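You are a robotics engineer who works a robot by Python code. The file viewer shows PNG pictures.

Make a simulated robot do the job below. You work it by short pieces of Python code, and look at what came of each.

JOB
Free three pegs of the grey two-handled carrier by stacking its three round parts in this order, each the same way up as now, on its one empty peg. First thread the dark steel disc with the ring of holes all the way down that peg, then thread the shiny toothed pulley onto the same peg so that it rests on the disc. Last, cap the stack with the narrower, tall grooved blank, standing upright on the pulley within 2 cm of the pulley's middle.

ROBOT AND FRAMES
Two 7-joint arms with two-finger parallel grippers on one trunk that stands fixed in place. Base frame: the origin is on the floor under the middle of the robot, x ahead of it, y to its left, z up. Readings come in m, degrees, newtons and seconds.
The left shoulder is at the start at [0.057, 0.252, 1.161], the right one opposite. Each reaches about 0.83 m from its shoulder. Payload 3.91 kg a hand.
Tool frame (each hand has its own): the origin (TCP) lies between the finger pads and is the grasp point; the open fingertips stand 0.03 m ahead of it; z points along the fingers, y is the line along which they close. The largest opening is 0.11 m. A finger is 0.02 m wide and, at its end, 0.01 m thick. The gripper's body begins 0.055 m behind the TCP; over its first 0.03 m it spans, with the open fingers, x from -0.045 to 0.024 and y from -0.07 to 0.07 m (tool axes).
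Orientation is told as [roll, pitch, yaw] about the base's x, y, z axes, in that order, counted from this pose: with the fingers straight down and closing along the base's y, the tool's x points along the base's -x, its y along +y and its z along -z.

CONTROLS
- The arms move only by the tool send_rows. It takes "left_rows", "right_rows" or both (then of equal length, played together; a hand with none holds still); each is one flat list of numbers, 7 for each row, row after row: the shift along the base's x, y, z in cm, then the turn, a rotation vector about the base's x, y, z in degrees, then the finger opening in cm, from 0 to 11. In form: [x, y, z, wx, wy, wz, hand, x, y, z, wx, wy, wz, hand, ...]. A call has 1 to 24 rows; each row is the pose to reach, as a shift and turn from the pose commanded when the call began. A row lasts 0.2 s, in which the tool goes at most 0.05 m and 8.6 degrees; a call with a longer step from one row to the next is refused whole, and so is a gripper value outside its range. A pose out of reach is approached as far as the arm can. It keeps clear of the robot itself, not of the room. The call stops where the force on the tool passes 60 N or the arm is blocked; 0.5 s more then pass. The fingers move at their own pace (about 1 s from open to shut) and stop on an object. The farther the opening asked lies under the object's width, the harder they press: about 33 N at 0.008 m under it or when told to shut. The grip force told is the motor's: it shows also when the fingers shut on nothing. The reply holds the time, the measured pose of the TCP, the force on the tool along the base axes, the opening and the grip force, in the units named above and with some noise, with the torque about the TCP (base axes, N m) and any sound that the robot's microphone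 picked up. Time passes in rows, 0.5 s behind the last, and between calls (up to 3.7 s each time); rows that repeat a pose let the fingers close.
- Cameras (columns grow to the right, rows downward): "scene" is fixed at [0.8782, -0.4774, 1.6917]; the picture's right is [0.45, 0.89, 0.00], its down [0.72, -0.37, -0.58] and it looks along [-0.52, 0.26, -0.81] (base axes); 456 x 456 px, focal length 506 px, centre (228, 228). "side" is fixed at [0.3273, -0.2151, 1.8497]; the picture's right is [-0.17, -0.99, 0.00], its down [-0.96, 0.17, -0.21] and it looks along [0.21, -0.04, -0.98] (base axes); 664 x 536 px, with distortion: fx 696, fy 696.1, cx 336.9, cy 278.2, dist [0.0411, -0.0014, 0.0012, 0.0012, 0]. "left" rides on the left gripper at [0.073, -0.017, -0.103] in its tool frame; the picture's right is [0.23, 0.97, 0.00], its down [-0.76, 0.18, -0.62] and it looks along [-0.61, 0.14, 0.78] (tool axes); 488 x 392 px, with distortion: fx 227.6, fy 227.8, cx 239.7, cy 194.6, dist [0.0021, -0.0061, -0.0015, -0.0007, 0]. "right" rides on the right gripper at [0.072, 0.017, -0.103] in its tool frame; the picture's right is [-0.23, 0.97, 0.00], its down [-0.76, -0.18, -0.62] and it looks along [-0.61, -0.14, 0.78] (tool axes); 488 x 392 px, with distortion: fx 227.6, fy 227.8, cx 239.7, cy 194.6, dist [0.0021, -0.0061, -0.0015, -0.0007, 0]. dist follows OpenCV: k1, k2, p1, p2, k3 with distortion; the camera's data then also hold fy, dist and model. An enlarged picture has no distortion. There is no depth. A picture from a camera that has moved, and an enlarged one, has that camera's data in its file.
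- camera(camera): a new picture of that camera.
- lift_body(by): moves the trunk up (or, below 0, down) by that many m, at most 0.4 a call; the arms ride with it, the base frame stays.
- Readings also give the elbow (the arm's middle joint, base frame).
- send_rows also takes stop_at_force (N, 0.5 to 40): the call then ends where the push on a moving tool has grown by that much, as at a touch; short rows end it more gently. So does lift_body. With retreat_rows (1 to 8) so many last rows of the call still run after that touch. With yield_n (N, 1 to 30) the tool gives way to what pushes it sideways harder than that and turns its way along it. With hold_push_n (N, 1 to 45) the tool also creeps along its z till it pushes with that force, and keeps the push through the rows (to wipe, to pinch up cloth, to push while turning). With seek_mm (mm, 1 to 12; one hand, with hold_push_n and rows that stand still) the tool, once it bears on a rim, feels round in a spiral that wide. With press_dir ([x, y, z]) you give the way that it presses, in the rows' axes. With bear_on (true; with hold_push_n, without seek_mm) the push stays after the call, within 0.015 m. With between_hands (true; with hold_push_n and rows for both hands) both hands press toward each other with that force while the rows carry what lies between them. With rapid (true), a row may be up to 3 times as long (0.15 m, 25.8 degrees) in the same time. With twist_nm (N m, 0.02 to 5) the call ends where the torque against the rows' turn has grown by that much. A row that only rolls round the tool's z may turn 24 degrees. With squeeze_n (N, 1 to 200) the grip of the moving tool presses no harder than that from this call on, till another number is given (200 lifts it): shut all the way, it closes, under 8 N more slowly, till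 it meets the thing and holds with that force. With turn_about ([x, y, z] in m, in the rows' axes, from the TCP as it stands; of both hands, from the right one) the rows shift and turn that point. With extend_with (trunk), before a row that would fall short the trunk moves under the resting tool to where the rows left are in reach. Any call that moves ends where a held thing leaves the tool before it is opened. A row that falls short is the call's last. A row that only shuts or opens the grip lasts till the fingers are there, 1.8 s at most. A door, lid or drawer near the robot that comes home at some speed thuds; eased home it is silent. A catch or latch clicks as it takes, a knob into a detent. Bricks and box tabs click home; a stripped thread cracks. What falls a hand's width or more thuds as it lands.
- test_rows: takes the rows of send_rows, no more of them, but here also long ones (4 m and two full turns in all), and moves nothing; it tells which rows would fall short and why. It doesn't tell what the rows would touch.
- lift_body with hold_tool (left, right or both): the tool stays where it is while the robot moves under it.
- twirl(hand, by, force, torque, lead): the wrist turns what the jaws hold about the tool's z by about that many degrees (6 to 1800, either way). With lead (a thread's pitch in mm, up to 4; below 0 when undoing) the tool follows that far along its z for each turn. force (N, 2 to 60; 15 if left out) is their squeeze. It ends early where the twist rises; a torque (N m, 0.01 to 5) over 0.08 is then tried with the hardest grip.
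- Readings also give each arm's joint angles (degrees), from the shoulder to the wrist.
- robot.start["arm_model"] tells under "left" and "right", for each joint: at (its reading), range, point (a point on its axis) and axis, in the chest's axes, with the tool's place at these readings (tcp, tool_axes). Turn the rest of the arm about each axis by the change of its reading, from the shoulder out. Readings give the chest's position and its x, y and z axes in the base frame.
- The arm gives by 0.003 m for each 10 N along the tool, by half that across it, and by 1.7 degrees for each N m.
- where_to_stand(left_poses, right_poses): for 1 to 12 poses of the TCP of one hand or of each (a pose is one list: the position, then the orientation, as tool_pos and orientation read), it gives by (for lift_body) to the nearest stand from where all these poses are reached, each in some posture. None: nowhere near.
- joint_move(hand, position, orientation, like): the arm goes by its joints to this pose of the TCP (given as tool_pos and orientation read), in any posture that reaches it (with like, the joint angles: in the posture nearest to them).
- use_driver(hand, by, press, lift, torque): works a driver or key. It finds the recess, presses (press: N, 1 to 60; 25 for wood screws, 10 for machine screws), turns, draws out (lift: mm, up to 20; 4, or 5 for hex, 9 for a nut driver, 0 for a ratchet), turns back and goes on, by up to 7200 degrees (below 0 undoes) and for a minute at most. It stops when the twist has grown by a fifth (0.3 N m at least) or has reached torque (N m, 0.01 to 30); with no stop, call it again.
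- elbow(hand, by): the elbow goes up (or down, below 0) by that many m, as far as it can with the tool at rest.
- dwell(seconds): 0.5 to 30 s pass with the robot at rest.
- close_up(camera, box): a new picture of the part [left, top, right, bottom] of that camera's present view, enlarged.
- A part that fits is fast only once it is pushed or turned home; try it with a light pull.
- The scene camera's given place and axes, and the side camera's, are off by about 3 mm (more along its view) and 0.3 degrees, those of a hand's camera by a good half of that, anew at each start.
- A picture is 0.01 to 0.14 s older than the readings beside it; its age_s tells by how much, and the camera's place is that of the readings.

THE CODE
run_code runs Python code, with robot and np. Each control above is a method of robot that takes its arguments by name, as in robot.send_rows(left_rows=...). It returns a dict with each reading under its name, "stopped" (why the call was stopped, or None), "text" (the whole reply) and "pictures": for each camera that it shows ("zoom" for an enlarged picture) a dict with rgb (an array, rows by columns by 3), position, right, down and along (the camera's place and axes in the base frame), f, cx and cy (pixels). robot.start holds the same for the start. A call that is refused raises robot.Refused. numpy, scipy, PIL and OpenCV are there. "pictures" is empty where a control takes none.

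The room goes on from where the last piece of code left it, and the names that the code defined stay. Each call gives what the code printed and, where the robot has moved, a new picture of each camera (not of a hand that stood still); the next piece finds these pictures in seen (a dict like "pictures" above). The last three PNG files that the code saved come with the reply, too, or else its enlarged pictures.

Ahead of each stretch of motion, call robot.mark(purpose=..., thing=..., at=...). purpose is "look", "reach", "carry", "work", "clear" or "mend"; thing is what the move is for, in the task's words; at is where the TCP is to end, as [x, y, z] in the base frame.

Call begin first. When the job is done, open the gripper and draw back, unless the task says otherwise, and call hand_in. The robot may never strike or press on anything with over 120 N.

Request:
begin()

```text
The code runs in /workdir/runs/start0.
t: 0.0
left_tool_pos: [0.4324, 0.016, 1.2026]
left_orientation: [0.0, 0.0, 0.0]
left_force: [0.1, 0.5, -0.9]
left_wrist_torque: [-0.01, -0.02, 0.0]
left_opening: 0.1101
left_gripper_force: 0.2
left_joint angles: [131.0, 11.5, -70.1, 88.8, 107.2, -112.7, 83.7]
left_elbow: [0.372, 0.2932, 1.2648]
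right_tool_pos: [0.2809, -0.3951, 1.2451]
right_orientation: [0.0, -0.1, 0.1]
right_force: [-0.3, -0.4, -0.2]
right_wrist_torque: [-0.02, 0.0, 0.01]
right_opening: 0.11
right_gripper_force: 0.1
right_joint angles: [38.6, 113.0, 25.7, 118.3, -48.3, 110.9, -141.3]
right_elbow: [0.0485, -0.5536, 1.3075]
trunk travel left (down, up): [-0.423, 0.092]
chest position: [0.0397, -0.0, 1.1691]
chest axes: [[0.9111, 0.0004, -0.4122], [-0.0004, 1.0, 0.0], [0.4122, 0.0002, 0.9111]]
at 0 s; pictures: scene, right, left, side
```

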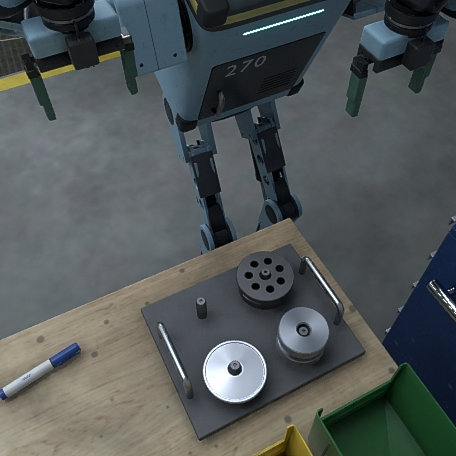

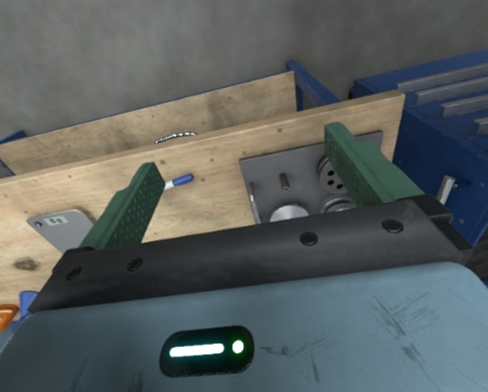

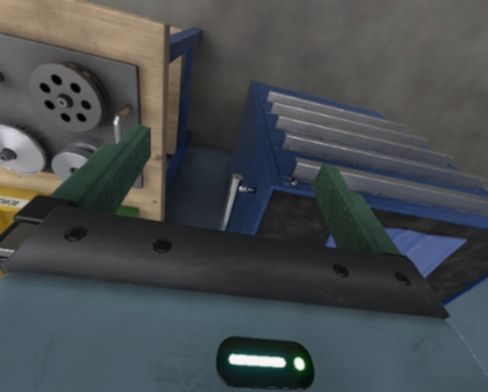

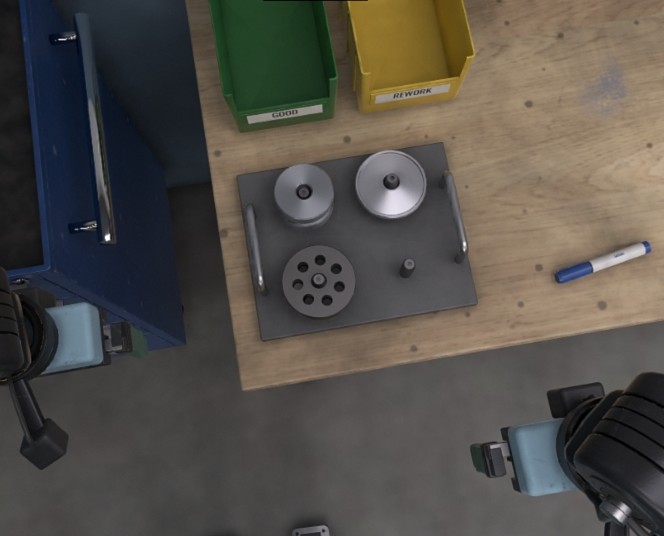

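```python
from PIL import Image
import json
print(robot.start.keys())
for k,v in robot.start['pictures'].items():
    print(k,{a:(b if a!='rgb' else b.shape) for a,b in v.items()})
z1=robot.close_up(camera='scene',box=[180,235,350,405])
z2=robot.close_up(camera='side',box=[255,135,445,325])
z3=robot.close_up(camera='left',box=[0,40,160,200])
for z in (z1,z2,z3):
    print(z['text']); print({a:(b if a!='rgb' else b.shape) for a,b in z['pictures']['zoom'].items()})
print(robot.start['arm_model'])
```

```text
dict_keys(['stopped', 'text', 't', 'left_tool_pos', 'left_orientation', 'left_force', 'left_wrist_torque', 'left_opening', 'left_gripper_force', 'left_joint angles', 'left_elbow', 'right_tool_pos', 'right_orientation', 'right_force', 'right_wrist_torque', 'right_opening', 'right_gripper_force', 'right_joint angles', 'right_elbow', 'trunk travel left (down, up)', 'chest position', 'chest axes', 'pictures', 'arm_model'])
scene {'position': array([ 0.8782, -0.4774,  1.6917]), 'right': array([0.4539, 0.8911, 0.    ]), 'down': array([ 0.7236, -0.3686, -0.5835]), 'along': array([-0.52  ,  0.2649, -0.8121]), 'f': 506.5, 'cx': 228.0, 'cy': 228.0, 'age_s': 0.087, 'rgb': (456, 456, 3)}
right {'position': array([ 0.2081, -0.3795,  1.3462]), 'right': array([ 2.243e-01,  9.745e-01, -4.000e-04]), 'down': array([ 0.7618, -0.1751,  0.6237]), 'along': array([ 0.6077, -0.1403, -0.7817]), 'f': 227.6, 'cx': 239.7, 'cy': 194.6, 'fy': 227.8, 'dist': array([ 0.0021, -0.0061, -0.0015, -0.0007,  0.    ]), 'model': 'radial', 'age_s': 0.113, 'rgb': (392, 488, 3)}
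left {'position': array([ 0.3583, -0.0018,  1.3079]), 'right': array([-2.302e-01,  9.731e-01,  2.000e-04]), 'down': array([0.7625, 0.1802, 0.6214]), 'along': array([ 0.6046,  0.1432, -0.7836]), 'f': 227.6, 'cx': 239.7, 'cy': 194.6, 'fy': 227.8, 'dist': array([ 0.0021, -0.0061, -0.0015, -0.0007,  0.    ]), 'model': 'radial', 'age_s': 0.102, 'rgb': (392, 488, 3)}
side {'position': array([ 0.3273, -0.2151,  1.8497]), 'right': array([-0.1697, -0.9855,  0.    ]), 'down': array([-0.9633,  0.1659, -0.2111]), 'along': array([ 0.208 , -0.0358, -0.9775]), 'f': 696.0, 'cx': 336.9, 'cy': 278.2, 'fy': 696.1, 'dist': array([ 0.0411, -0.0014,  0.0012,  0.0012,  0.    ]), 'model': 'radial', 'age_s': 0.106, 'rgb': (536, 664, 3)}
2.68 times; it has an f, cx and cy of its own
{'position': array([ 0.8782, -0.4774,  1.6917]), 'right': array([0.4539, 0.8911, 0.    ]), 'down': array([ 0.7236, -0.3686, -0.5835]), 'along': array([-0.52  ,  0.2649, -0.8121]), 'f': 1358.6, 'cx': 128.8, 'cy': -18.8, 'age_s': 0.087, 'rgb': (456, 456, 3)}
2.83 times; it has an f, cx and cy of its own
{'position': array([ 0.3273, -0.2151,  1.8497]), 'right': array([-0.1697, -0.9855,  0.    ]), 'down': array([-0.9633,  0.1659, -0.2111]), 'along': array([ 0.208 , -0.0358, -0.9775]), 'f': 1966.3, 'cx': 295.1, 'cy': 404.0, 'age_s': 0.106, 'rgb': (536, 664, 3)}
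2.43 times; it has an f, cx and cy of its own
{'position': array([ 0.3583, -0.0018,  1.3079]), 'right': array([-2.302e-01,  9.731e-01,  2.000e-04]), 'down': array([0.7625, 0.1802, 0.6214]), 'along': array([ 0.6046,  0.1432, -0.7836]), 'f': 553.3, 'cx': 624.3, 'cy': 377.4, 'age_s': 0.102, 'rgb': (392, 488, 3)}
{'left': {'at': [130.96, 11.55, -70.11, 88.82, 107.18, -112.66, 83.7], 'range': [[-66.0, 170.0], [-23.0, 147.0], [-147.0, 147.0], [2.0, 144.0], [-164.0, 164.0], [-115.0, 115.0], [-172.0, 172.0]], 'point': [[0.02, 0.182, 0.0], [0.02, 0.252, 0.0], [0.0939, 0.272, 0.0641], [0.2638, 0.291, 0.2252], [0.2796, 0.2074, 0.2829], [0.2658, 0.0159, 0.3651], [0.2885, 0.0158, 0.315]], 'axis': [[0.0, -1.0, 0.0], [-0.6556, 0.0, 0.7551], [-0.7399, -0.2002, -0.6423], [0.6679, -0.3334, -0.6654], [0.0657, 0.917, -0.3935], [-0.9055, -0.1108, -0.4095], [-0.4121, 0.0003, 0.9111]], 'slides': [False, False, False, False, False, False, False], 'tcp': [0.3441, 0.0158, 0.192], 'tool_axes': [[-0.9111, -0.001, -0.4121], [-0.0008, 1.0, -0.0007], [0.4121, -0.0003, -0.9111]]}, 'right': {'at': [38.61, 113.01, 25.67, 118.26, -48.28, 110.89, -141.28], 'range': [[-66.0, 170.0], [-23.0, 147.0], [-147.0, 147.0], [2.0, 144.0], [-164.0, 164.0], [-115.0, 115.0], [-172.0, 172.0]], 'point': [[0.02, -0.182, 0.0], [0.02, -0.252, 0.0], [-0.0043, -0.3439, 0.0305], [-0.0475, -0.5533, 0.1279], [0.0033, -0.5177, 0.2098], [0.1113, -0.3955, 0.3404], [0.1339, -0.3955, 0.2903]], 'axis': [[0.0, -1.0, 0.0], [-0.7815, 0.0, -0.624], [-0.2439, -0.9205, 0.3054], [-0.8562, 0.3522, 0.378], [0.5167, 0.585, 0.6252], [-0.5704, 0.7797, -0.2582], [0.4123, 0.0, -0.911]], 'slides': [False, False, False, False, False, False, False], 'tcp': [0.1896, -0.3955, 0.1673], 'tool_axes': [[-0.911, -0.0008, -0.4123], [-0.0007, 1.0, -0.0003], [0.4123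, 0.0, -0.911]]}}
at 0 s; pictures: 002_zoom.png, 003_zoom.png, 004_zoom.png
```

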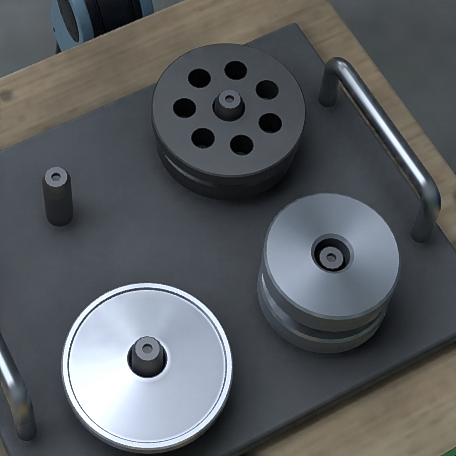

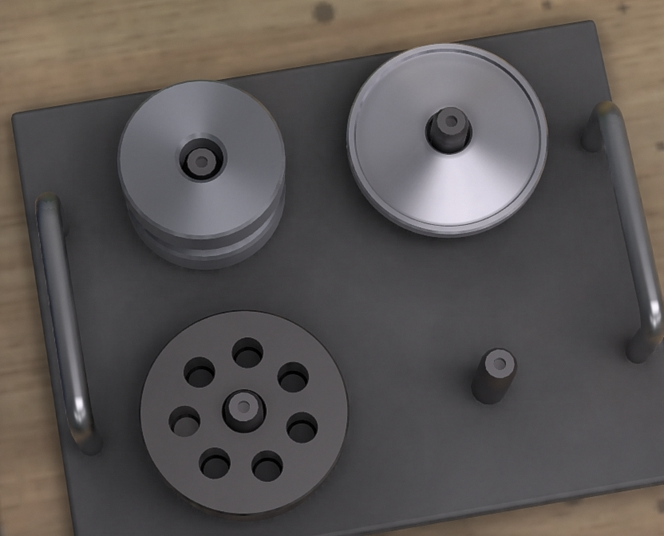

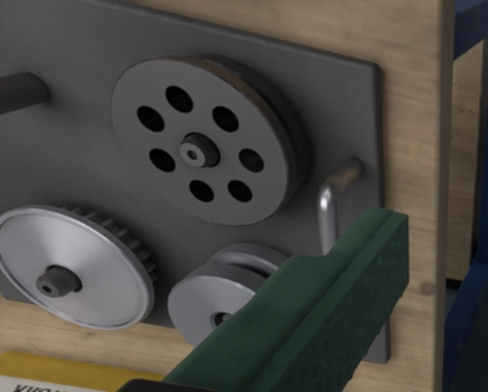

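```python
import cv2
def ray(p,u,v):
    if 'dist' in p and p.get('dist') is not None:
        K=np.array([[p['f'],0,p['cx']],[0,p.get('fy',p['f']),p['cy']],[0,0,1]])
        xy=cv2.undistortPoints(np.array([[[u,v]]],float),K,np.array(p['dist'],float))[0,0]
    else:
        xy=[(u-p['cx'])/p['f'],(v-p['cy'])/p.get('fy',p['f'])]
    d=p['right']*xy[0]+p['down']*xy[1]+p['along']
    return np.array(p['position'],float),d/np.linalg.norm(d)
def proj(p,X):
    X=np.atleast_2d(X)-p['position']
    c=np.stack([X@p['right'],X@p['down'],X@p['along']],1)
    K=np.array([[p['f'],0,p['cx']],[0,p.get('fy',p['f']),p['cy']],[0,0,1]])
    d=np.array(p['dist'],float) if p.get('dist') is not None else np.zeros(5)
    return cv2.projectPoints(c,np.zeros(3),np.zeros(3),K,d)[0][:,0]
def tri(rays):
    A=np.zeros((3,3));b=np.zeros(3)
    for o,d in rays:
        M=np.eye(3)-np.outer(d,d);A+=M;b+=M@o
    X=np.linalg.solve(A,b)
    return X,[float(np.round(np.linalg.norm(np.cross(X-o,d)),4)) for o,d in rays]
def atz(p,u,v,z):
    o,d=ray(p,u,v);return o+d*(z-o[2])/d[2]
Z={}
def zoom(name,cam,box):
    Z[name]=robot.close_up(camera=cam,box=box)['pictures']['zoom'];return Z[name]
Z['sc']=z1['pictures']['zoom'];Z['si']=z2['pictures']['zoom'];Z['le']=z3['pictures']['zoom']
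P0=robot.start['pictures']
np.set_printoptions(precision=4,suppress=True,linewidth=150)
pts={'empty':{'sc':(56,176),'si':(499.5,363)},
 'disc':{'sc':(229.7,98.5),'si':(243.5,407),'le':(192,154)},
 'pul':{'sc':(147.7,347.5),'si':(451.5,121),'le':(47.5,287)},
 'blank':{'sc':(331,257.5),'si':(202,161)}}
for k,v in pts.items():
    print(k,tri([ray(Z[c],*uv) for c,uv in v.items()]), tri([ray(Z[c],*uv) for c,uv in v.items() if c!='le']))
zoom('sc_e','scene',[164,270,240,346]);zoom('sc_d','scene',[227,241,303,317]);zoom('sc_b','scene',[265,297,341,373])
```

```text
empty (array([ 0.5193, -0.344 ,  0.9624]), [0.0004, 0.0004]) (array([ 0.5193, -0.344 ,  0.9624]), [0.0004, 0.0004])
disc (array([ 0.5182, -0.2261,  0.9655]), [0.003, 0.0023, 0.0043]) (array([ 0.5191, -0.2239,  0.9609]), [0.0, 0.0])
pul (array([ 0.6376, -0.3454,  0.9669]), [0.0025, 0.0016, 0.0037]) (array([ 0.6389, -0.344 ,  0.964 ]), [0.0002, 0.0002])
blank (array([ 0.6394, -0.2245,  0.963 ]), [0.0004, 0.0004]) (array([ 0.6394, -0.2245,  0.963 ]), [0.0004, 0.0004])
at 0 s; pictures: 005_zoom.png, 006_zoom.png, 007_zoom.png
```

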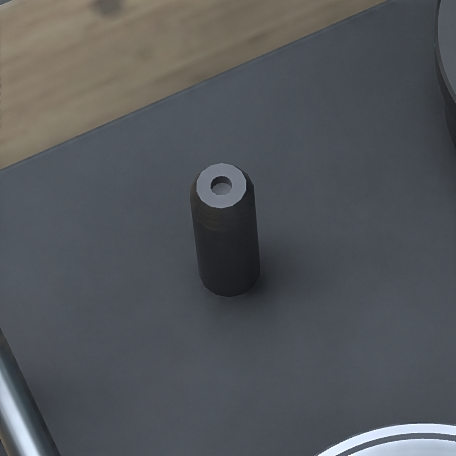

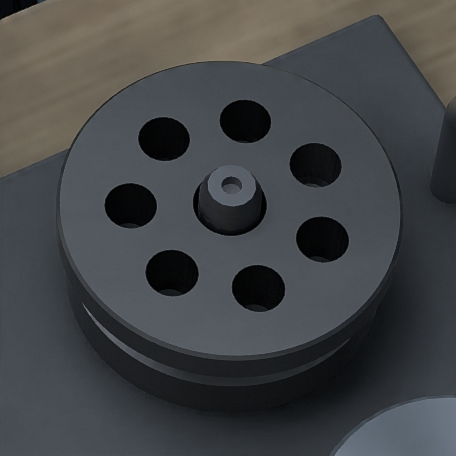

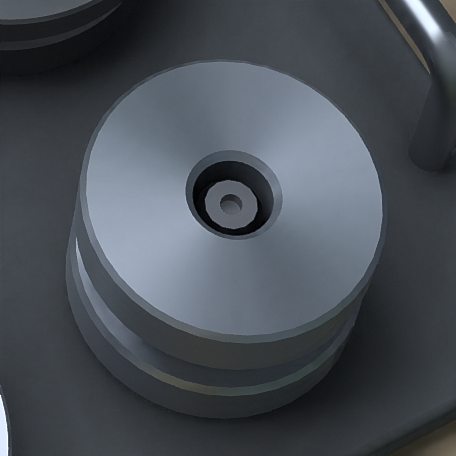

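```python
zoom('sc_p','scene',[197,334,273,410]);zoom('ri','right',[250,140,370,236]);zoom('le2','left',[0,110,110,198])
```

```text
at 0 s; pictures: 008_zoom.png, 009_zoom.png, 010_zoom.png
```

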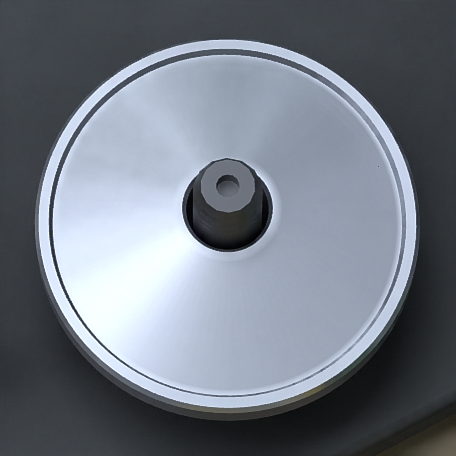

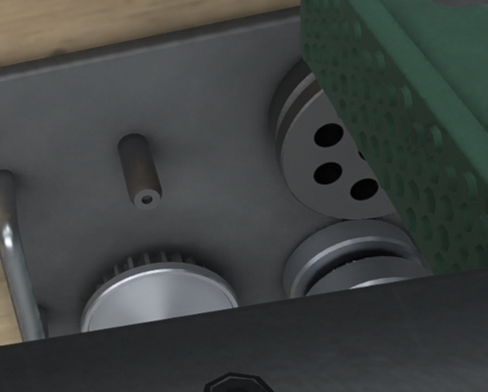

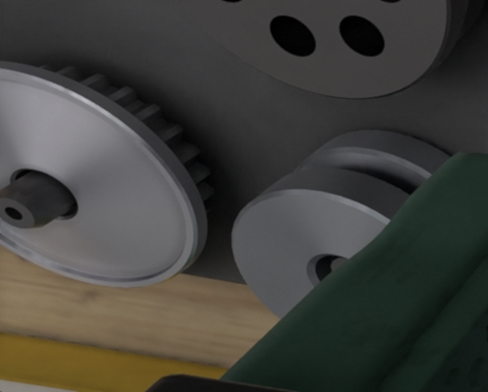

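```python
zoom('si_d','side',[264,237,375,327]);zoom('si_p','side',[336,140,447,230]);zoom('si_e','side',[375,230,486,320])
```

```text
at 0 s; pictures: 011_zoom.png, 012_zoom.png, 013_zoom.png
```

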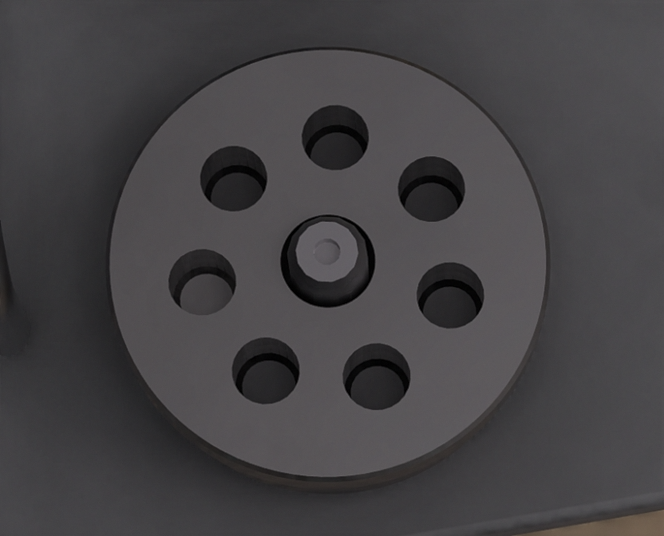

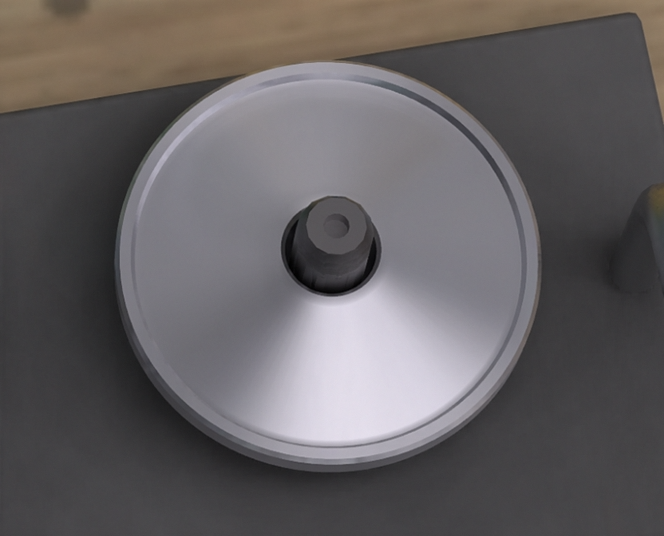

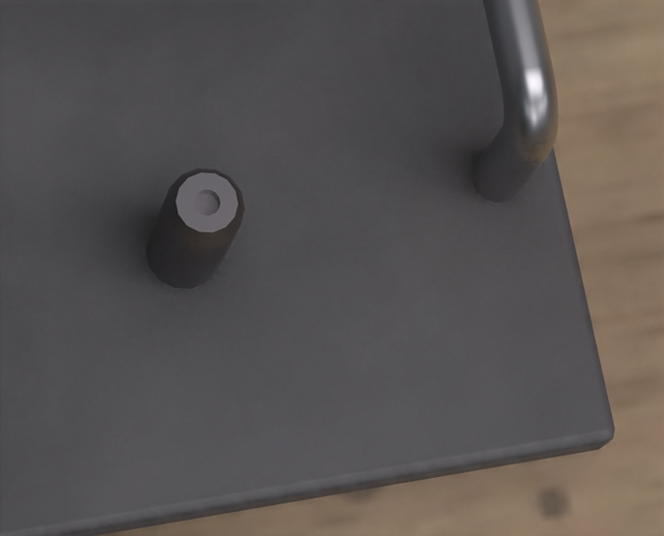

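```python
zoom('si_b','side',[248,150,359,240])
zoom('le3','left',[20,55,120,135])
zoom('ri2','right',[232,145,322,217])
def T(**kw): 
    return tri([ray(Z[c] if c in Z else P0[c],*uv) for c,uv in kw.items()])
print('empty top',T(sc_e=(221.5,185.5),si_e=(207,202.5)),T(sc_e=(221.5,185.5),si_e=(207,202.5),ri=(147,199.5)))
print('disc peg',T(sc_d=(231.5,185.5),si_d=(327,251.5)))
print('pul peg',T(sc_p=(227.5,185.5),si_p=(336.5,225.5)))
print('empty base',T(sc_e=(229.5,271),si_e=(184,252)))
print('disc top centre',T(sc_d=(230,205),si_d=(328,261)))
print('pulley top centre',T(sc_p=(227.5,211),si_p=(331,248)))
print('plate corner', T(sc_d=(377,15),si=(68,575)) )
print('plate corner', T(scene=(141,308),si_e=(612,432),right=(239,158)) )
print('plate corner', T(scene=(199,437),si_p=(636,14)) )
print('plate corner', T(scene=(365,351),si=(13,115)) )
```

```text
empty top (array([ 0.5192, -0.344 ,  0.9613]), [0.0005, 0.0005]) (array([ 0.5186, -0.3456,  0.9581]), [0.0026, 0.0012, 0.0032])
disc peg (array([ 0.5192, -0.2239,  0.9606]), [0.0, 0.0])
pul peg (array([ 0.6392, -0.3442,  0.9633]), [0.0001, 0.0001])
empty base (array([ 0.5195, -0.344 ,  0.9102]), [0.0004, 0.0004])
disc top centre (array([ 0.5194, -0.2239,  0.95  ]), [0.0001, 0.0001])
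pulley top centre (array([ 0.6398, -0.3443,  0.9472]), [0.0001, 0.0001])
plate corner (array([ 0.4615, -0.1312,  0.9074]), [0.004, 0.004])
plate corner (array([ 0.4572, -0.4345,  0.9017]), [0.0041, 0.005, 0.0053])
plate corner (array([ 0.6961, -0.4319,  0.9166]), [0.0, 0.0])
plate corner (array([ 0.6974, -0.1356,  0.9112]), [0.0011, 0.0011])
at 0 s; pictures: 014_zoom.png, 015_zoom.png, 016_zoom.png
```

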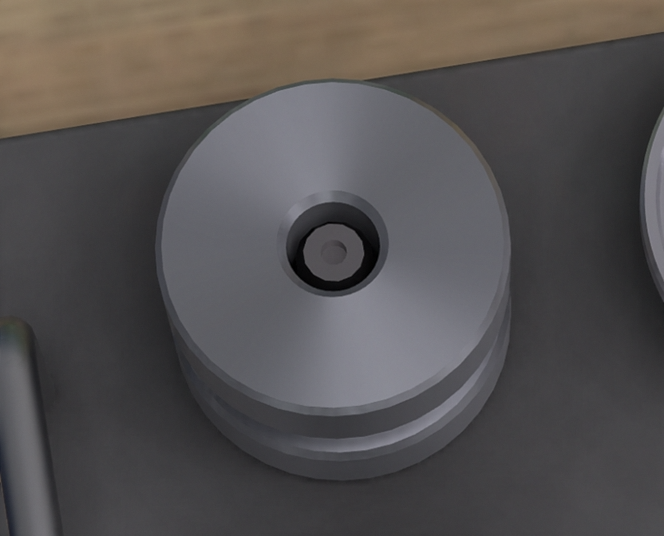

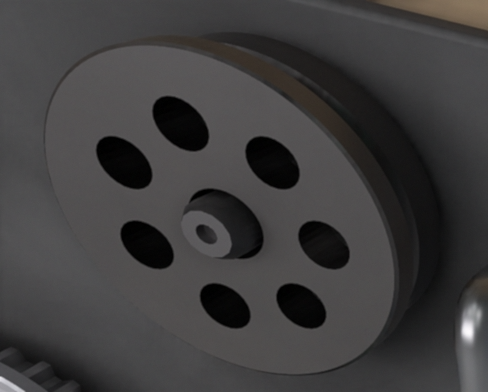

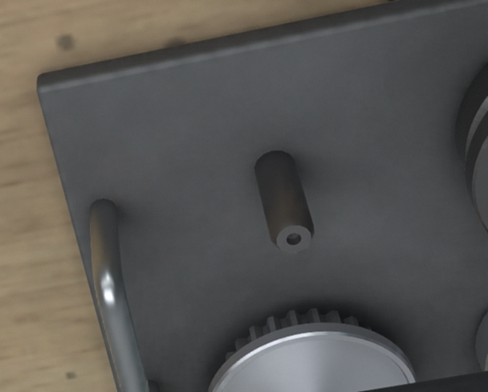

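```python
from scipy.optimize import least_squares
from scipy.spatial.transform import Rotation as Ro
camof=lambda n: {'sc':'scene','si':'side','le':'left','ri':'right'}[n[:2]]
def adj(p,d):
    R=Ro.from_rotvec(d[3:]).as_matrix();q=dict(p)
    q['position']=p['position']+d[:3]
    for a in('right','down','along'):q[a]=R@p[a]
    return q
obs=[('E','sc_e',221.5,185.5),('E','si_e',207,202.5),('E','ri',147,199.5),('E','ri2',293.5,238.5),
('Eb','sc_e',229.5,271),('Eb','si_e',184,252),('Eb','ri2',274.5,165),
('D','sc_d',231.5,185.5),('D','si_d',327,251.5),('D','le3',206.5,234),
('P','sc_p',227.5,185.5),('P','si_p',336.5,225.5),('P','le2',13.5,213),
('B','sc_b',231,204.5),('B','si_b',333.5,252)]
cams=['scene','side','left','right']
def model(x):
    ex,ey,zt,zb,th,a,b=x[:7]
    u=np.array([np.cos(th),np.sin(th),0]);v=np.array([-np.sin(th),np.cos(th),0]);E=np.array([ex,ey,zt])
    return {'E':E,'Eb':np.array([ex,ey,zb]),'D':E+b*v,'P':E+a*u,'B':E+a*u+b*v}
def res(x):
    M=model(x);r=[]
    for k,n,u,v in obs:
        i=cams.index(camof(n));p=adj(Z[n],x[7+6*i:13+6*i])
        r+=list((proj(p,M[k])[0]-[u,v])/(2.5 if k=='Eb' else 1.0))
    for i in range(4):
        s=1 if i<2 else .6
        r+=list(x[7+6*i:10+6*i]/(0.003*s))+list(x[10+6*i:13+6*i]/(np.radians(.3)*s))
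    return np.array(r)
x0=np.r_[.519,-.344,.962,.91,0,.12,.12,np.zeros(24)]
S=least_squares(res,x0,x_scale=1e-3)
print(S.x[:7],np.sqrt(np.diag(np.linalg.inv(S.jac.T@S.jac)))[:7]);print(S.x[7:].reshape(4,6));print(S.fun)
M=model(S.x);print(M)
CD={c:S.x[7+6*i:13+6*i] for i,c in enumerate(cams)}
A=lambda n: adj(Z[n],CD[camof(n)])
def circ(c,r,n=200):
    t=np.linspace(0,2*np.pi,n);return np.array(c)+r*np.stack([np.cos(t),np.sin(t),0*t],1)
def fitc(obs,x0):
    def f(x):
        return np.array([np.linalg.norm(atz(p,u,v,x[2])[:2]-x[:2])-x[3] for p,L in obs for u,v in L])
    s=least_squares(f,x0);return s.x,np.abs(s.fun).max()
print('disc',fitc([(A('si_d'),[(107,262),(550,262),(328,47),(328,481)]),(A('sc_d'),[(57,210),(403,210),(228,61),(230,359)]),(A('le3'),[(45,135),(400,280),(135,43),(315,375)])],[.519,-.224,.95,.048]))
print('pulley',fitc([(A('si_p'),[(115,262),(541,262),(328,60),(330,467)]),(A('sc_p'),[(36,222),(419,225),(228,39),(228,411)])],[.639,-.344,.95,.048]))
print('blank',fitc([(A('si_b'),[(155,248),(510,248),(333,79),(333,416)]),(A('sc_b'),[(80,195),(388,208),(228,59),(238,344)])],[.639,-.224,.97,.04]))
for nm,a,b in [('hR near',('scene',161,325),('side',465,250)),('hR far',('scene',188,383),('side',449,174)),('hL near',('scene',306,259),('side',261,286)),('hL far',('scene',341,310),('side',250,207)),('green',('scene',405,365),('side',224,95)),('yellow',('scene',293,427),('side',361,74))]:
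    print(nm,tri([ray(adj(P0[c],CD[c]),u,v) for c,u,v in (a,b)]))
```

```text
[ 0.5135 -0.3474  0.9662  0.9152  0.0016  0.1197  0.1196] [0.0017 0.0015 0.0028 0.0032 0.0028 0.0005 0.0005]
[[-0.0003 -0.0017  0.0038 -0.0011  0.0063  0.0037]
 [-0.0005 -0.0013 -0.0019 -0.0031  0.0041  0.0009]
 [-0.0006  0.     -0.0015  0.002   0.0023 -0.0019]
 [ 0.0009  0.0011  0.0008  0.0013 -0.0019  0.0009]]
[-0.495  -0.1988 -0.0051 -0.2616 -0.0338 -0.1762  0.2215  0.229   0.0202 -0.1841 -0.1632  0.2877 -0.1243  0.0715  0.0598 -0.126   0.0238  0.0337
 -0.0313  0.2934  0.1764  0.2962 -0.1607  0.0237  0.0586 -0.5441  0.1816  0.0152  0.2379  0.1145 -0.0936 -0.5699  1.2574 -0.2111  1.2097  0.6985
 -0.1749 -0.4381 -0.6296 -0.59    0.7825  0.1756 -0.3542  0.0085 -0.8325  0.643   0.7473 -0.6151  0.5153  0.5962  0.4558  0.4    -0.5915  0.2889]
{'E': array([ 0.5135, -0.3474,  0.9662]), 'Eb': array([ 0.5135, -0.3474,  0.9152]), 'D': array([ 0.5133, -0.2278,  0.9662]), 'P': array([ 0.6332, -0.3472,  0.9662]), 'B': array([ 0.633 , -0.2276,  0.9662])}
disc (array([ 0.5134, -0.2276,  0.9553,  0.0487]), np.float64(0.00040649312794079073))
pulley (array([ 0.633 , -0.347 ,  0.9433,  0.0487]), np.float64(0.00036477620034972014))
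blank (array([ 0.633 , -0.2274,  0.9705,  0.0394]), np.float64(0.00017382117506193479))
hR near (array([ 0.5211, -0.4217,  0.9625]), [0.0015, 0.0015])
hR far (array([ 0.6261, -0.4216,  0.9667]), [0.0011, 0.0011])
hL near (array([ 0.5187, -0.1518,  0.9598]), [0.0008, 0.0008])
hL far (array([ 0.627 , -0.1533,  0.9607]), [0.0005, 0.0005])
green (array([ 0.7582, -0.1483,  1.0231]), [0.0015, 0.0015])
yellow (array([ 0.7588, -0.3267,  1.021 ]), [0.0018, 0.0018])
at 0 s; pictures: none, as the robot has not moved
```

```python
p0=np.array(robot.start['right_tool_pos'])
for yaw in (45,-45):
    rows=[]
    for p in [(.5134,-.2277,1.04),(.5134,-.2277,.952),(.5134,-.2277,1.02),(.5135,-.3474,1.02),(.5135,-.3474,.952),(.5135,-.3474,1.02),(.633,-.347,1.02),(.633,-.347,.95),(.633,-.347,1.02),(.633,-.2275,1.04),(.633,-.2275,.955),(.633,-.2275,1.06),(.5135,-.3474,1.06),(.5135,-.3474,1.13)]:
        rows+=list((np.array(p)-p0)*100)+[0,0,yaw,11]
    r=robot.test_rows(right_rows=[float(a) for a in rows]);print(yaw,r['text'])
```

```text
45 right hand would fall short: row 4, 5, 6, 7, 8, 9, 10, 11, 12, 13, 14 (row 4: joint 1, 7 at its end (1 is at the shoulder); short by 0.091 m and 0.0 degrees; another posture of the arm reaches the last pose; with extend_with the robot looks for a place from which the rows are in reach)
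-45 right hand would fall short: row 10, 11, 12 (row 10: joint 2 at its end (1 is at the shoulder); short by 0.058 m and 0.0 degrees; another posture of the arm reaches the last pose; with extend_with the robot looks for a place from which the rows are in reach)
at 0 s; pictures: scene, side
```

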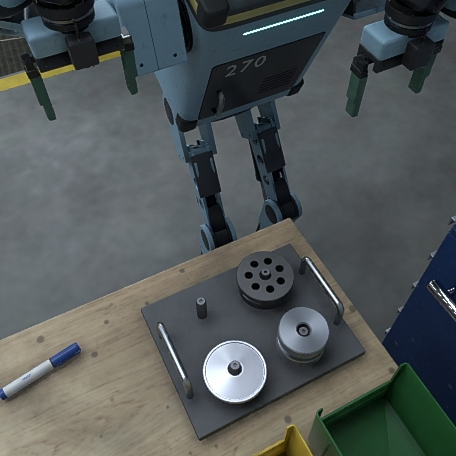

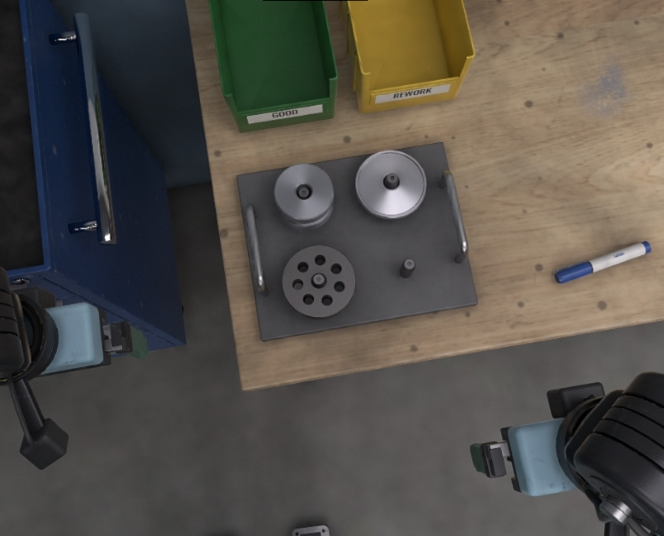

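```python
AM=robot.start['arm_model']
CP=np.array(robot.start['chest position']);CA=np.array(robot.start['chest axes']).T
def fk(q,h='right',CP=CP,CA=CA):
    m=AM[h];Tm=np.eye(4);pts=[]
    for i in range(7):
        a=np.array(m['axis'][i]);p=np.array(m['point'][i]);pts.append(CP+CA@(Tm[:3,:3]@p+Tm[:3,3]))
        R=Ro.from_rotvec(a/np.linalg.norm(a)*np.radians(q[i]-m['at'][i])).as_matrix()
        X=np.eye(4);X[:3,:3]=R;X[:3,3]=p-R@p;Tm=Tm@X
    return CP+CA@(Tm[:3,:3]@np.array(m['tcp'])+Tm[:3,3]),CA@Tm[:3,:3]@np.array(m['tool_axes']).T,pts
R0=np.diag([-1.,1,-1])
def Rt(o): return Ro.from_euler('xyz',o,degrees=True).as_matrix()@R0
q0=np.array(robot.start['right_joint angles']);print(fk(q0))
def ik(p,yaw,q2,qi):
    def f(q):
        P,R,_=fk(q);return np.r_[(P-p)*100,Ro.from_matrix(R@Rt([0,0,yaw]).T).as_rotvec()*20,(q[1]-q2)*.05]
    s=least_squares(f,qi);return s.x,np.abs(s.fun).max()
for nm,p in [('disc',(.5134,-.2277,.952)),('E',(.5135,-.3474,.952)),('pul',(.633,-.347,.95)),('blank',(.633,-.2275,.955)),('blank hi',(.633,-.2275,1.05))]:
    q=np.array([30,70,30,80,-60,80,-120.])
    for q2 in (75,60,45,30,15,0):
        q,e=ik(np.array(p),-45,q2,q);print(nm,np.round(q),round(e,2),fk(q)[2][3])
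```

```text
(array([ 0.2815, -0.3953,  1.2433]), array([[-1.    , -0.0021,  0.0003],
       [-0.0022,  1.    , -0.0007],
       [-0.0003, -0.0007, -1.    ]]), [array([ 0.058 , -0.182 ,  1.1609]), array([ 0.058 , -0.252 ,  1.1609]), array([ 0.0485, -0.3439,  1.1986]), array([ 0.0494, -0.5533,  1.3052]), array([ 0.1294, -0.5176,  1.3588]), array([ 0.2815, -0.3952,  1.4333]), array([ 0.2814, -0.3952,  1.3783])])
disc [-68. 135.  90. 101. -92.  88. -79.] 2.98 [ 0.3126 -0.4683  1.1503]
disc [-68. 134.  90. 101. -92.  88. -79.] 3.72 [ 0.3118 -0.4692  1.1503]
disc [-68. 134.  90. 102. -92.  88. -79.] 4.45 [ 0.311  -0.4701  1.1503]
disc [-68. 134.  90. 102. -92.  87. -79.] 5.19 [ 0.3102 -0.471   1.1504]
disc [-68. 134.  90. 102. -92.  87. -79.] 5.93 [ 0.3094 -0.4719  1.1504]
disc [-68. 133.  90. 102. -92.  87. -79.] 6.67 [ 0.3087 -0.4728  1.1504]
E [112.  59. -90.  98. -92.  88. -95.] 0.82 [ 0.2567 -0.5206  1.1527]
E [112.  58. -90.  98. -92.  88. -95.] 0.08 [ 0.2577 -0.5199  1.1526]
E [  74.   45.  -33.   98. -117.  116. -103.] 0.0 [ 0.2614 -0.4757  1.0184]
E [  66.   30.  -13.   98. -138.  130. -115.] 0.0 [ 0.2723 -0.4126  0.9609]
E [  64.   15.    2.   98. -165.  138. -135.] 0.0 [ 0.2865 -0.3392  0.933 ]
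E [  67.   -0.   16.   98. -196.  138. -160.] 0.0 [ 0.303  -0.2604  0.9337]
pul [ 112.   39.  -90.   62.  -91.   88. -112.] 1.79 [ 0.3347 -0.4391  1.1508]
pul [ 112.   39.  -90.   61.  -91.   88. -112.] 1.05 [ 0.3358 -0.4375  1.1508]
pul [ 112.   39.  -90.   61.  -91.   88. -113.] 0.32 [ 0.3369 -0.4359  1.1508]
pul [  90.   30.  -41.   61. -128.  108. -120.] 0.0 [ 0.3397 -0.4013  1.0607]
pul [  83.   15.   -8.   61. -164.  118. -136.] 0.0 [ 0.3493 -0.3341  1.0191]
pul [  85.    0.   20.   61. -199.  118. -154.] 0.0 [ 0.3613 -0.262   1.0208]
blank [113.  29. -90.  65. -91.  88. -99.] 2.3 [ 0.3636 -0.3871  1.1524]
blank [113.  29. -90.  65. -91.  88. -99.] 1.56 [ 0.3643 -0.3855  1.1524]
blank [113.  28. -90.  64. -91.  88. -99.] 0.83 [ 0.365  -0.3838  1.1524]
blank [113.  28. -90.  64. -91.  89. -99.] 0.1 [ 0.3658 -0.3821  1.1524]
blank [ 138.   15. -147.   64.  -41.   62. -111.] 0.0 [ 0.3665 -0.3222  1.2685]
blank [ 143.    0. -175.   64.   -5.   55. -130.] 0.0 [ 0.3641 -0.2493  1.295 ]
blank hi [ 122.   28.  -90.   63.  -86.   96. -100.] 2.34 [ 0.3629 -0.3822  1.203 ]
blank hi [ 122.   28.  -90.   63.  -86.   96. -100.] 1.61 [ 0.3637 -0.3805  1.203 ]
blank hi [ 122.   27.  -90.   62.  -86.   96. -100.] 0.88 [ 0.3644 -0.3787  1.2031]
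blank hi [ 122.   27.  -90.   62.  -86.   96. -100.] 0.14 [ 0.3651 -0.3769  1.2032]
blank hi [ 146.   15. -146.   61.  -38.   72. -113.] 0.0 [ 0.348  -0.3216  1.3118]
blank hi [ 152.   -0. -175.   61.   -4.   66. -130.] 0.0 [ 0.3412 -0.2492  1.3383]
at 0 s; pictures: none, as the robot has not moved
```

```python
def ik3(p,yaw,q3,qi):
    def f(q):
        P,R,_=fk(q);return np.r_[(P-p)*100,Ro.from_matrix(R@Rt([0,0,yaw]).T).as_rotvec()*20,(q[2]-q3)*.05]
    s=least_squares(f,qi);return s.x,np.abs(s.fun).max()
for q3 in (-90,-75,-65):
    q1,e=ik3(np.array([.5134,-.2277,1.05]),-45,q3,np.array([110,45,-80,100,-95,95,-80.]))
    print(q3,np.round(q1,1),e)
    for s in np.linspace(0,1,11):
        P,R,pts=fk(q0+(q1-q0)*s);print('  ',P,R[:,2],pts[3])
print(robot.where_to_stand(right_poses=[[.5134,-.2277,.952,0,0,-45],[.5135,-.3474,.952,0,0,-45],[.633,-.347,.95,0,0,-45],[.633,-.2275,.955,0,0,-45],[.5135,-.3474,1.1,0,0,-45]])['text'])
```

```text
-90 [124.2  44.  -90.   98.7 -81.9  95.7 -79.8] 2.220446049250313e-14
   [ 0.2815 -0.3953  1.2433] [ 0.0003 -0.0007 -1.    ] [ 0.0494 -0.5533  1.3052]
   [ 0.2951 -0.4211  1.2182] [ 0.0272  0.1258 -0.9916] [ 0.0465 -0.5698  1.2637]
   [ 0.3142 -0.4348  1.188 ] [ 0.0422  0.2376 -0.9704] [ 0.0554 -0.5804  1.223 ]
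   [ 0.3388 -0.4348  1.1563] [ 0.0411  0.3281 -0.9437] [ 0.0754 -0.5848  1.1865]
   [ 0.3677 -0.421   1.1265] [ 0.0236  0.3911 -0.92  ] [ 0.1047 -0.5829  1.1572]
   [ 0.3982 -0.3951  1.1012] [-0.0063  0.4214 -0.9068] [ 0.1409 -0.5749  1.1376]
   [ 0.4276 -0.3604  1.0814] [-0.0403  0.4146 -0.9091] [ 0.1809 -0.5612  1.1291]
   [ 0.4538 -0.3213  1.0671] [-0.0674  0.3679 -0.9274] [ 0.2213 -0.5422  1.1324]
   [ 0.476  -0.283   1.0572] [-0.0757  0.2811 -0.9567] [ 0.2589 -0.5187  1.1472]
   [ 0.4951 -0.2503  1.0513] [-0.0551  0.1564 -0.9861] [ 0.2908 -0.4915  1.1722]
   [ 0.5134 -0.2277  1.05  ] [-0. -0. -1.] [ 0.3147 -0.4613  1.2055]
-75 [113.3  42.9 -75.   98.7 -88.6 104.2 -79.1] 3.0531133177191805e-14
   [ 0.2815 -0.3953  1.2433] [ 0.0003 -0.0007 -1.    ] [ 0.0494 -0.5533  1.3052]
   [ 0.2948 -0.4226  1.2194] [ 0.0263  0.1076 -0.9938] [ 0.0482 -0.5697  1.264 ]
   [ 0.3129 -0.4389  1.1901] [ 0.0401  0.2033 -0.9782] [ 0.0575 -0.5803  1.2233]
   [ 0.3361 -0.4425  1.1586] [ 0.0392  0.2815 -0.9587] [ 0.0767 -0.5847  1.186 ]
   [ 0.3635 -0.4331  1.1282] [ 0.0239  0.337  -0.9412] [ 0.1046 -0.5829  1.1547]
   [ 0.3934 -0.4117  1.1016] [-0.0022  0.3648 -0.931 ] [ 0.1391 -0.5749  1.1315]
   [ 0.4232 -0.3805  1.0804] [-0.0324  0.3606 -0.9321] [ 0.1779 -0.561   1.1179]
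   [ 0.4509 -0.3427  1.0651] [-0.0573  0.3215 -0.9451] [ 0.2182 -0.5416  1.1146]
   [ 0.4751 -0.3021  1.0554] [-0.0664  0.2466 -0.9668] [ 0.2573 -0.5174  1.1218]
   [ 0.4956 -0.2626  1.0505] [-0.0496  0.1377 -0.9892] [ 0.2925 -0.4891  1.1386]
   [ 0.5134 -0.2277  1.05  ] [-0. -0. -1.] [ 0.3217 -0.4573  1.1638]
-65 [106.2  41.  -65.   98.7 -93.4 110.3 -79.2] 2.886579864025407e-13
   [ 0.2815 -0.3953  1.2433] [ 0.0003 -0.0007 -1.    ] [ 0.0494 -0.5533  1.3052]
   [ 0.2948 -0.4237  1.2199] [ 0.026   0.0967 -0.9949] [ 0.0496 -0.5699  1.2635]
   [ 0.3123 -0.4415  1.191 ] [ 0.0389  0.1829 -0.9823] [ 0.0595 -0.5805  1.2222]
   [ 0.3348 -0.4472  1.1594] [ 0.0376  0.2535 -0.9665] [ 0.0787 -0.5848  1.1839]
   [ 0.3615 -0.4402  1.1285] [ 0.0228  0.3041 -0.9523] [ 0.1062 -0.5826  1.1509]
   [ 0.3908 -0.4211  1.1011] [-0.0018  0.33   -0.9439] [ 0.1401 -0.574   1.1253]
   [ 0.4208 -0.3917  1.079 ] [-0.0302  0.3269 -0.9445] [ 0.1784 -0.5593  1.1083]
   [ 0.4492 -0.3545  1.063 ] [-0.0538  0.292  -0.9549] [ 0.2185 -0.539   1.101 ]
   [ 0.4745 -0.3126  1.0533] [-0.0628  0.2242 -0.9725] [ 0.2582 -0.5134  1.1035]
   [ 0.4958 -0.2693  1.0492] [-0.0474  0.1253 -0.9909] [ 0.2948 -0.4834  1.1153]
   [ 0.5134 -0.2277  1.05  ] [-0. -0. -1.] [ 0.3263 -0.4497  1.1353]
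by: -0.1
at 0 s; pictures: scene, side
```

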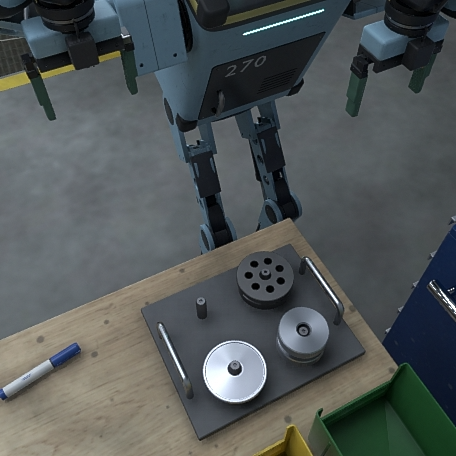

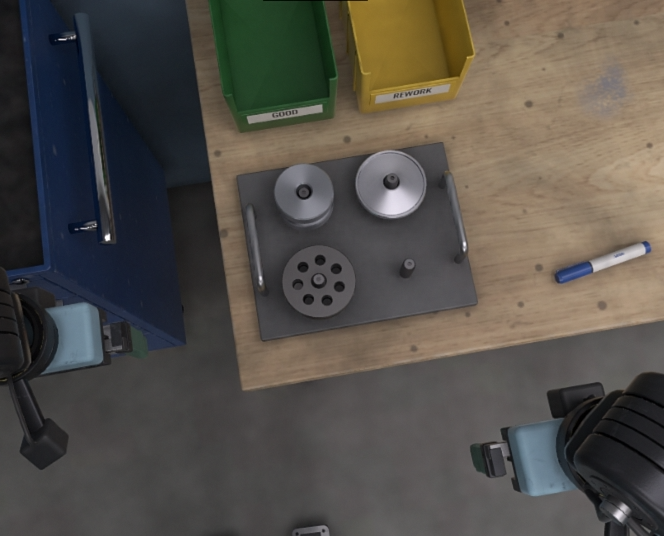

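```python
robot.mark(purpose='reach',thing='dark steel disc with the ring of holes',at=[.5134,-.2277,.952])
r=robot.joint_move(hand='right',position=[.5134,-.2277,1.04],orientation=[0,0,-45],like=[123,44,-90,99,-83,95,-80])
print(r['text'])
```

```text
t: 4.3
left_tool_pos: [0.4325, 0.0159, 1.2024]
left_orientation: [0.0, 0.0, 0.0]
left_force: [-0.1, -0.6, -0.3]
left_wrist_torque: [0.02, 0.0, 0.01]
left_opening: 0.1101
left_gripper_force: 0.0
left_joint angles: [130.8, 11.6, -70.2, 88.9, 107.1, -112.6, 83.7]
left_elbow: [0.372, 0.2932, 1.2648]
right_tool_pos: [0.5136, -0.2281, 1.0389]
right_orientation: [-0.1, 0.1, -45.1]
right_force: [0.0, -0.2, -0.5]
right_wrist_torque: [-0.01, -0.01, 0.0]
right_opening: 0.11
right_gripper_force: 0.1
right_joint angles: [120.7, 43.9, -87.2, 98.8, -84.1, 96.5, -79.5]
right_elbow: [0.3176, -0.4618, 1.1938]
trunk travel left (down, up): [-0.423, 0.092]
chest position: [0.0391, -0.0005, 1.1695]
chest axes: [[0.9117, 0.0, -0.4109], [0.0, 1.0, 0.0], [0.4109, 0.0, 0.9117]]
at 4 s; pictures: scene, right, side
```

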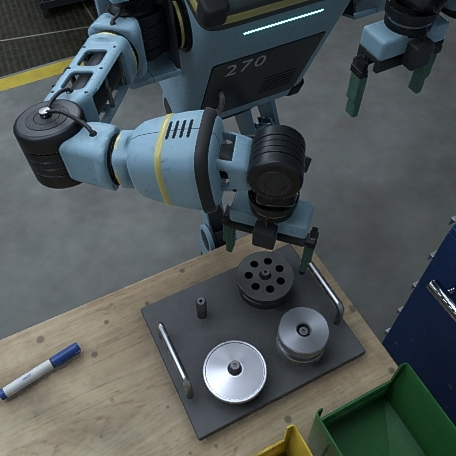

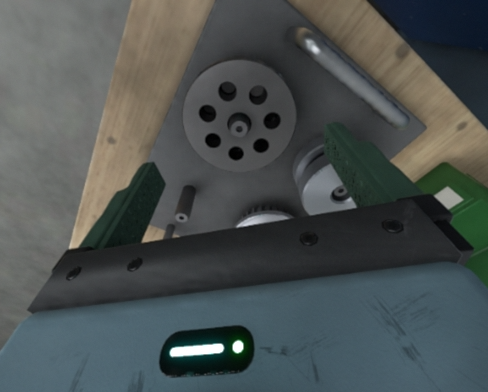

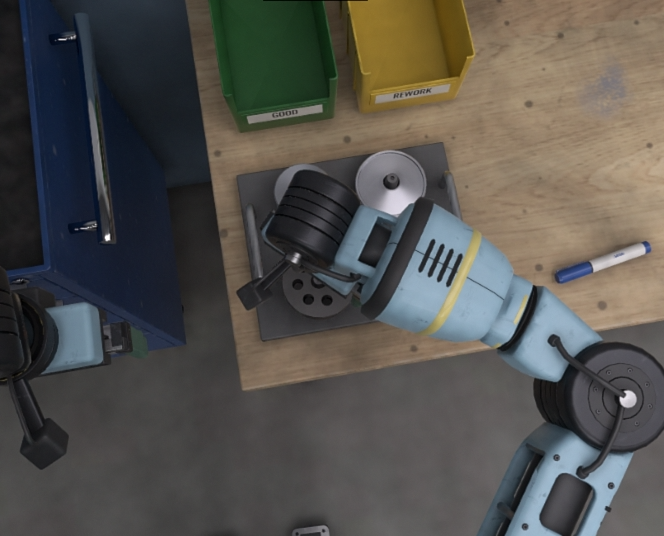

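```python
r1=r;P1=dict(seen)
zoom('ri_1d','right',[165,55,315,175]);zoom('ri_1e','right',[125,155,225,235]);zoom('ri_1b','right',[275,115,395,211])
for n in ('ri_1d','ri_1e','ri_1b'):
    p=Z[n];print(p['position'],p['right'],p['down'],p['along'],p['f'])
    print({k:proj(p,X)[0] for k,X in M.items()})
print(P1['right']['position'])
```

```text
[ 0.4738 -0.1653  1.1442] [ 0.8509  0.5252 -0.0016] [ 0.4119 -0.6653  0.6227] [ 0.3259 -0.5305 -0.7825] 740.6
{'E': array([ 59.5535, 533.24  ]), 'Eb': array([ 85.0956, 440.7465]), 'D': array([247.2049, 242.0496]), 'P': array([346.7472, 649.0887]), 'B': array([583.1992, 441.2512])}
[ 0.4738 -0.1653  1.1442] [ 0.8509  0.5252 -0.0016] [ 0.4119 -0.6653  0.6227] [ 0.3259 -0.5305 -0.7825] 1111.2
{'E': array([284.9061, 312.5421]), 'Eb': array([323.2296, 173.7645]), 'D': array([ 566.4592, -124.3614]), 'P': array([715.8129, 486.3621]), 'B': array([1070.5867,  174.5217])}
[ 0.4738 -0.1653  1.1442] [ 0.8509  0.5252 -0.0016] [ 0.4119 -0.6653  0.6227] [ 0.3259 -0.5305 -0.7825] 923.2
{'E': array([-371.7025,  422.1018]), 'Eb': array([-339.8628,  306.8035]), 'D': array([-137.7844,   59.1164]), 'P': array([-13.6993, 566.5138]), 'B': array([281.0516, 307.4326])}
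[ 0.4738 -0.1653  1.1442]
at 4 s; pictures: 024_zoom.png, 025_zoom.png, 026_zoom.png
```

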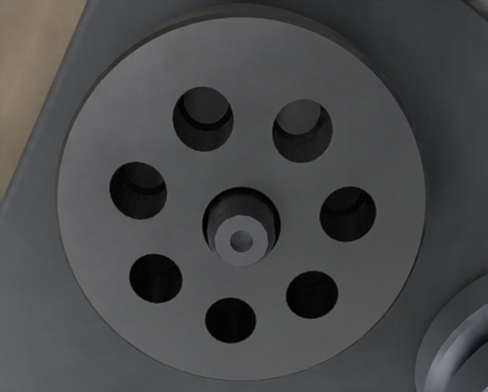

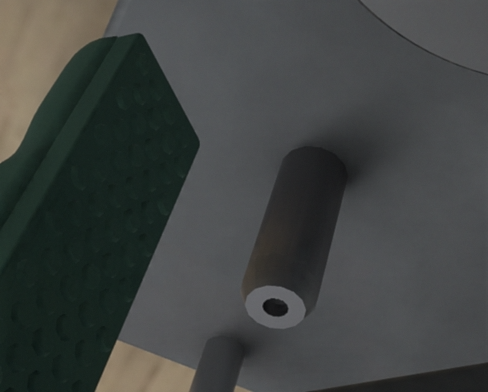

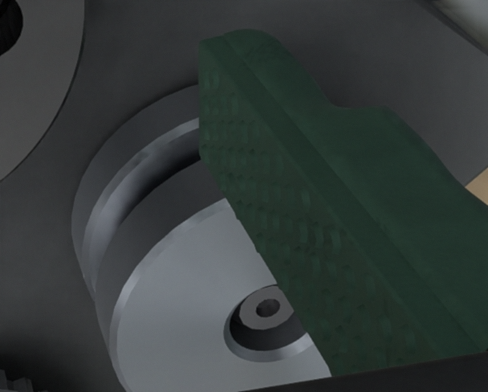

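```python
zoom('sc_1f','scene',[215,205,325,315]);zoom('le_1','left',[0,20,200,180])
```

```text
at 4 s; pictures: 027_zoom.png, 028_zoom.png
```

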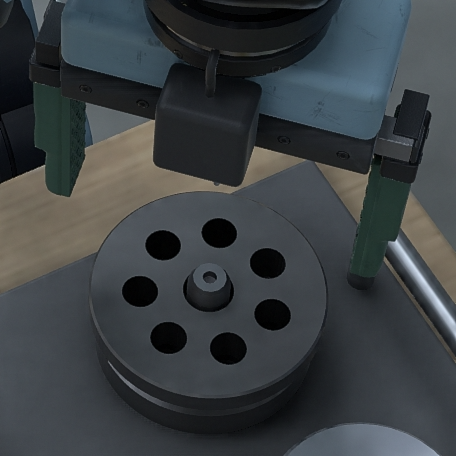

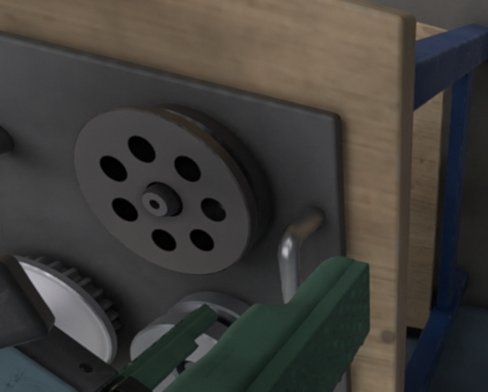

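```python
for i in range(3):
    c=robot.camera(camera='right');print(c['text'][:200].replace('\n',' | '),c['pictures']['right']['position'])
print(fk(r1['right_joint angles'],CP=np.array(r1['chest position']),CA=np.array(r1['chest axes']).T)[0],fk(r1['right_joint angles'])[0])
Rw=Rt(r1['right_orientation']);tp=np.array(r1['right_tool_pos'])
print(Rw.T@(P1['right']['position']-tp))
fo=[('ri_1e',(.01,-.055,.03),141,34),('ri_1e',(-.01,-.055,.03),200,145),('ri_1b',(.01,.055,.03),199,41),('ri_1b',(-.01,.055,.03),199,153),('sc_1f',(-.01,-.055,.03),68,196),('sc_1f',(.01,-.055,.03),85,160),('sc_1f',(-.01,.055,.03),353,275)]
for n,X,u,v in fo:
    print(n,(u,v),proj(Z[n] if n[0]=='r' else A(n),tp+Rw@np.array(X)))
```

```text
taken [ 0.4738 -0.1653  1.1442]
taken [ 0.4738 -0.1653  1.1442]
taken [ 0.4738 -0.1653  1.1442]
[ 0.5135 -0.2277  1.0395] [ 0.514  -0.2269  1.0384]
[ 0.0728  0.016  -0.1052]
ri_1e (141, 34) [[164.0727  21.1016]]
ri_1e (200, 145) [[223.6098 135.5641]]
ri_1b (199, 41) [[205.8125  32.3041]]
ri_1b (199, 153) [[205.6815 149.2206]]
sc_1f (68, 196) [[ 72.3116 204.2273]]
sc_1f (85, 160) [[ 87.9892 163.7613]]
sc_1f (353, 275) [[347.8441 280.3644]]
at 4 s; pictures: none, as the robot has not moved
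```

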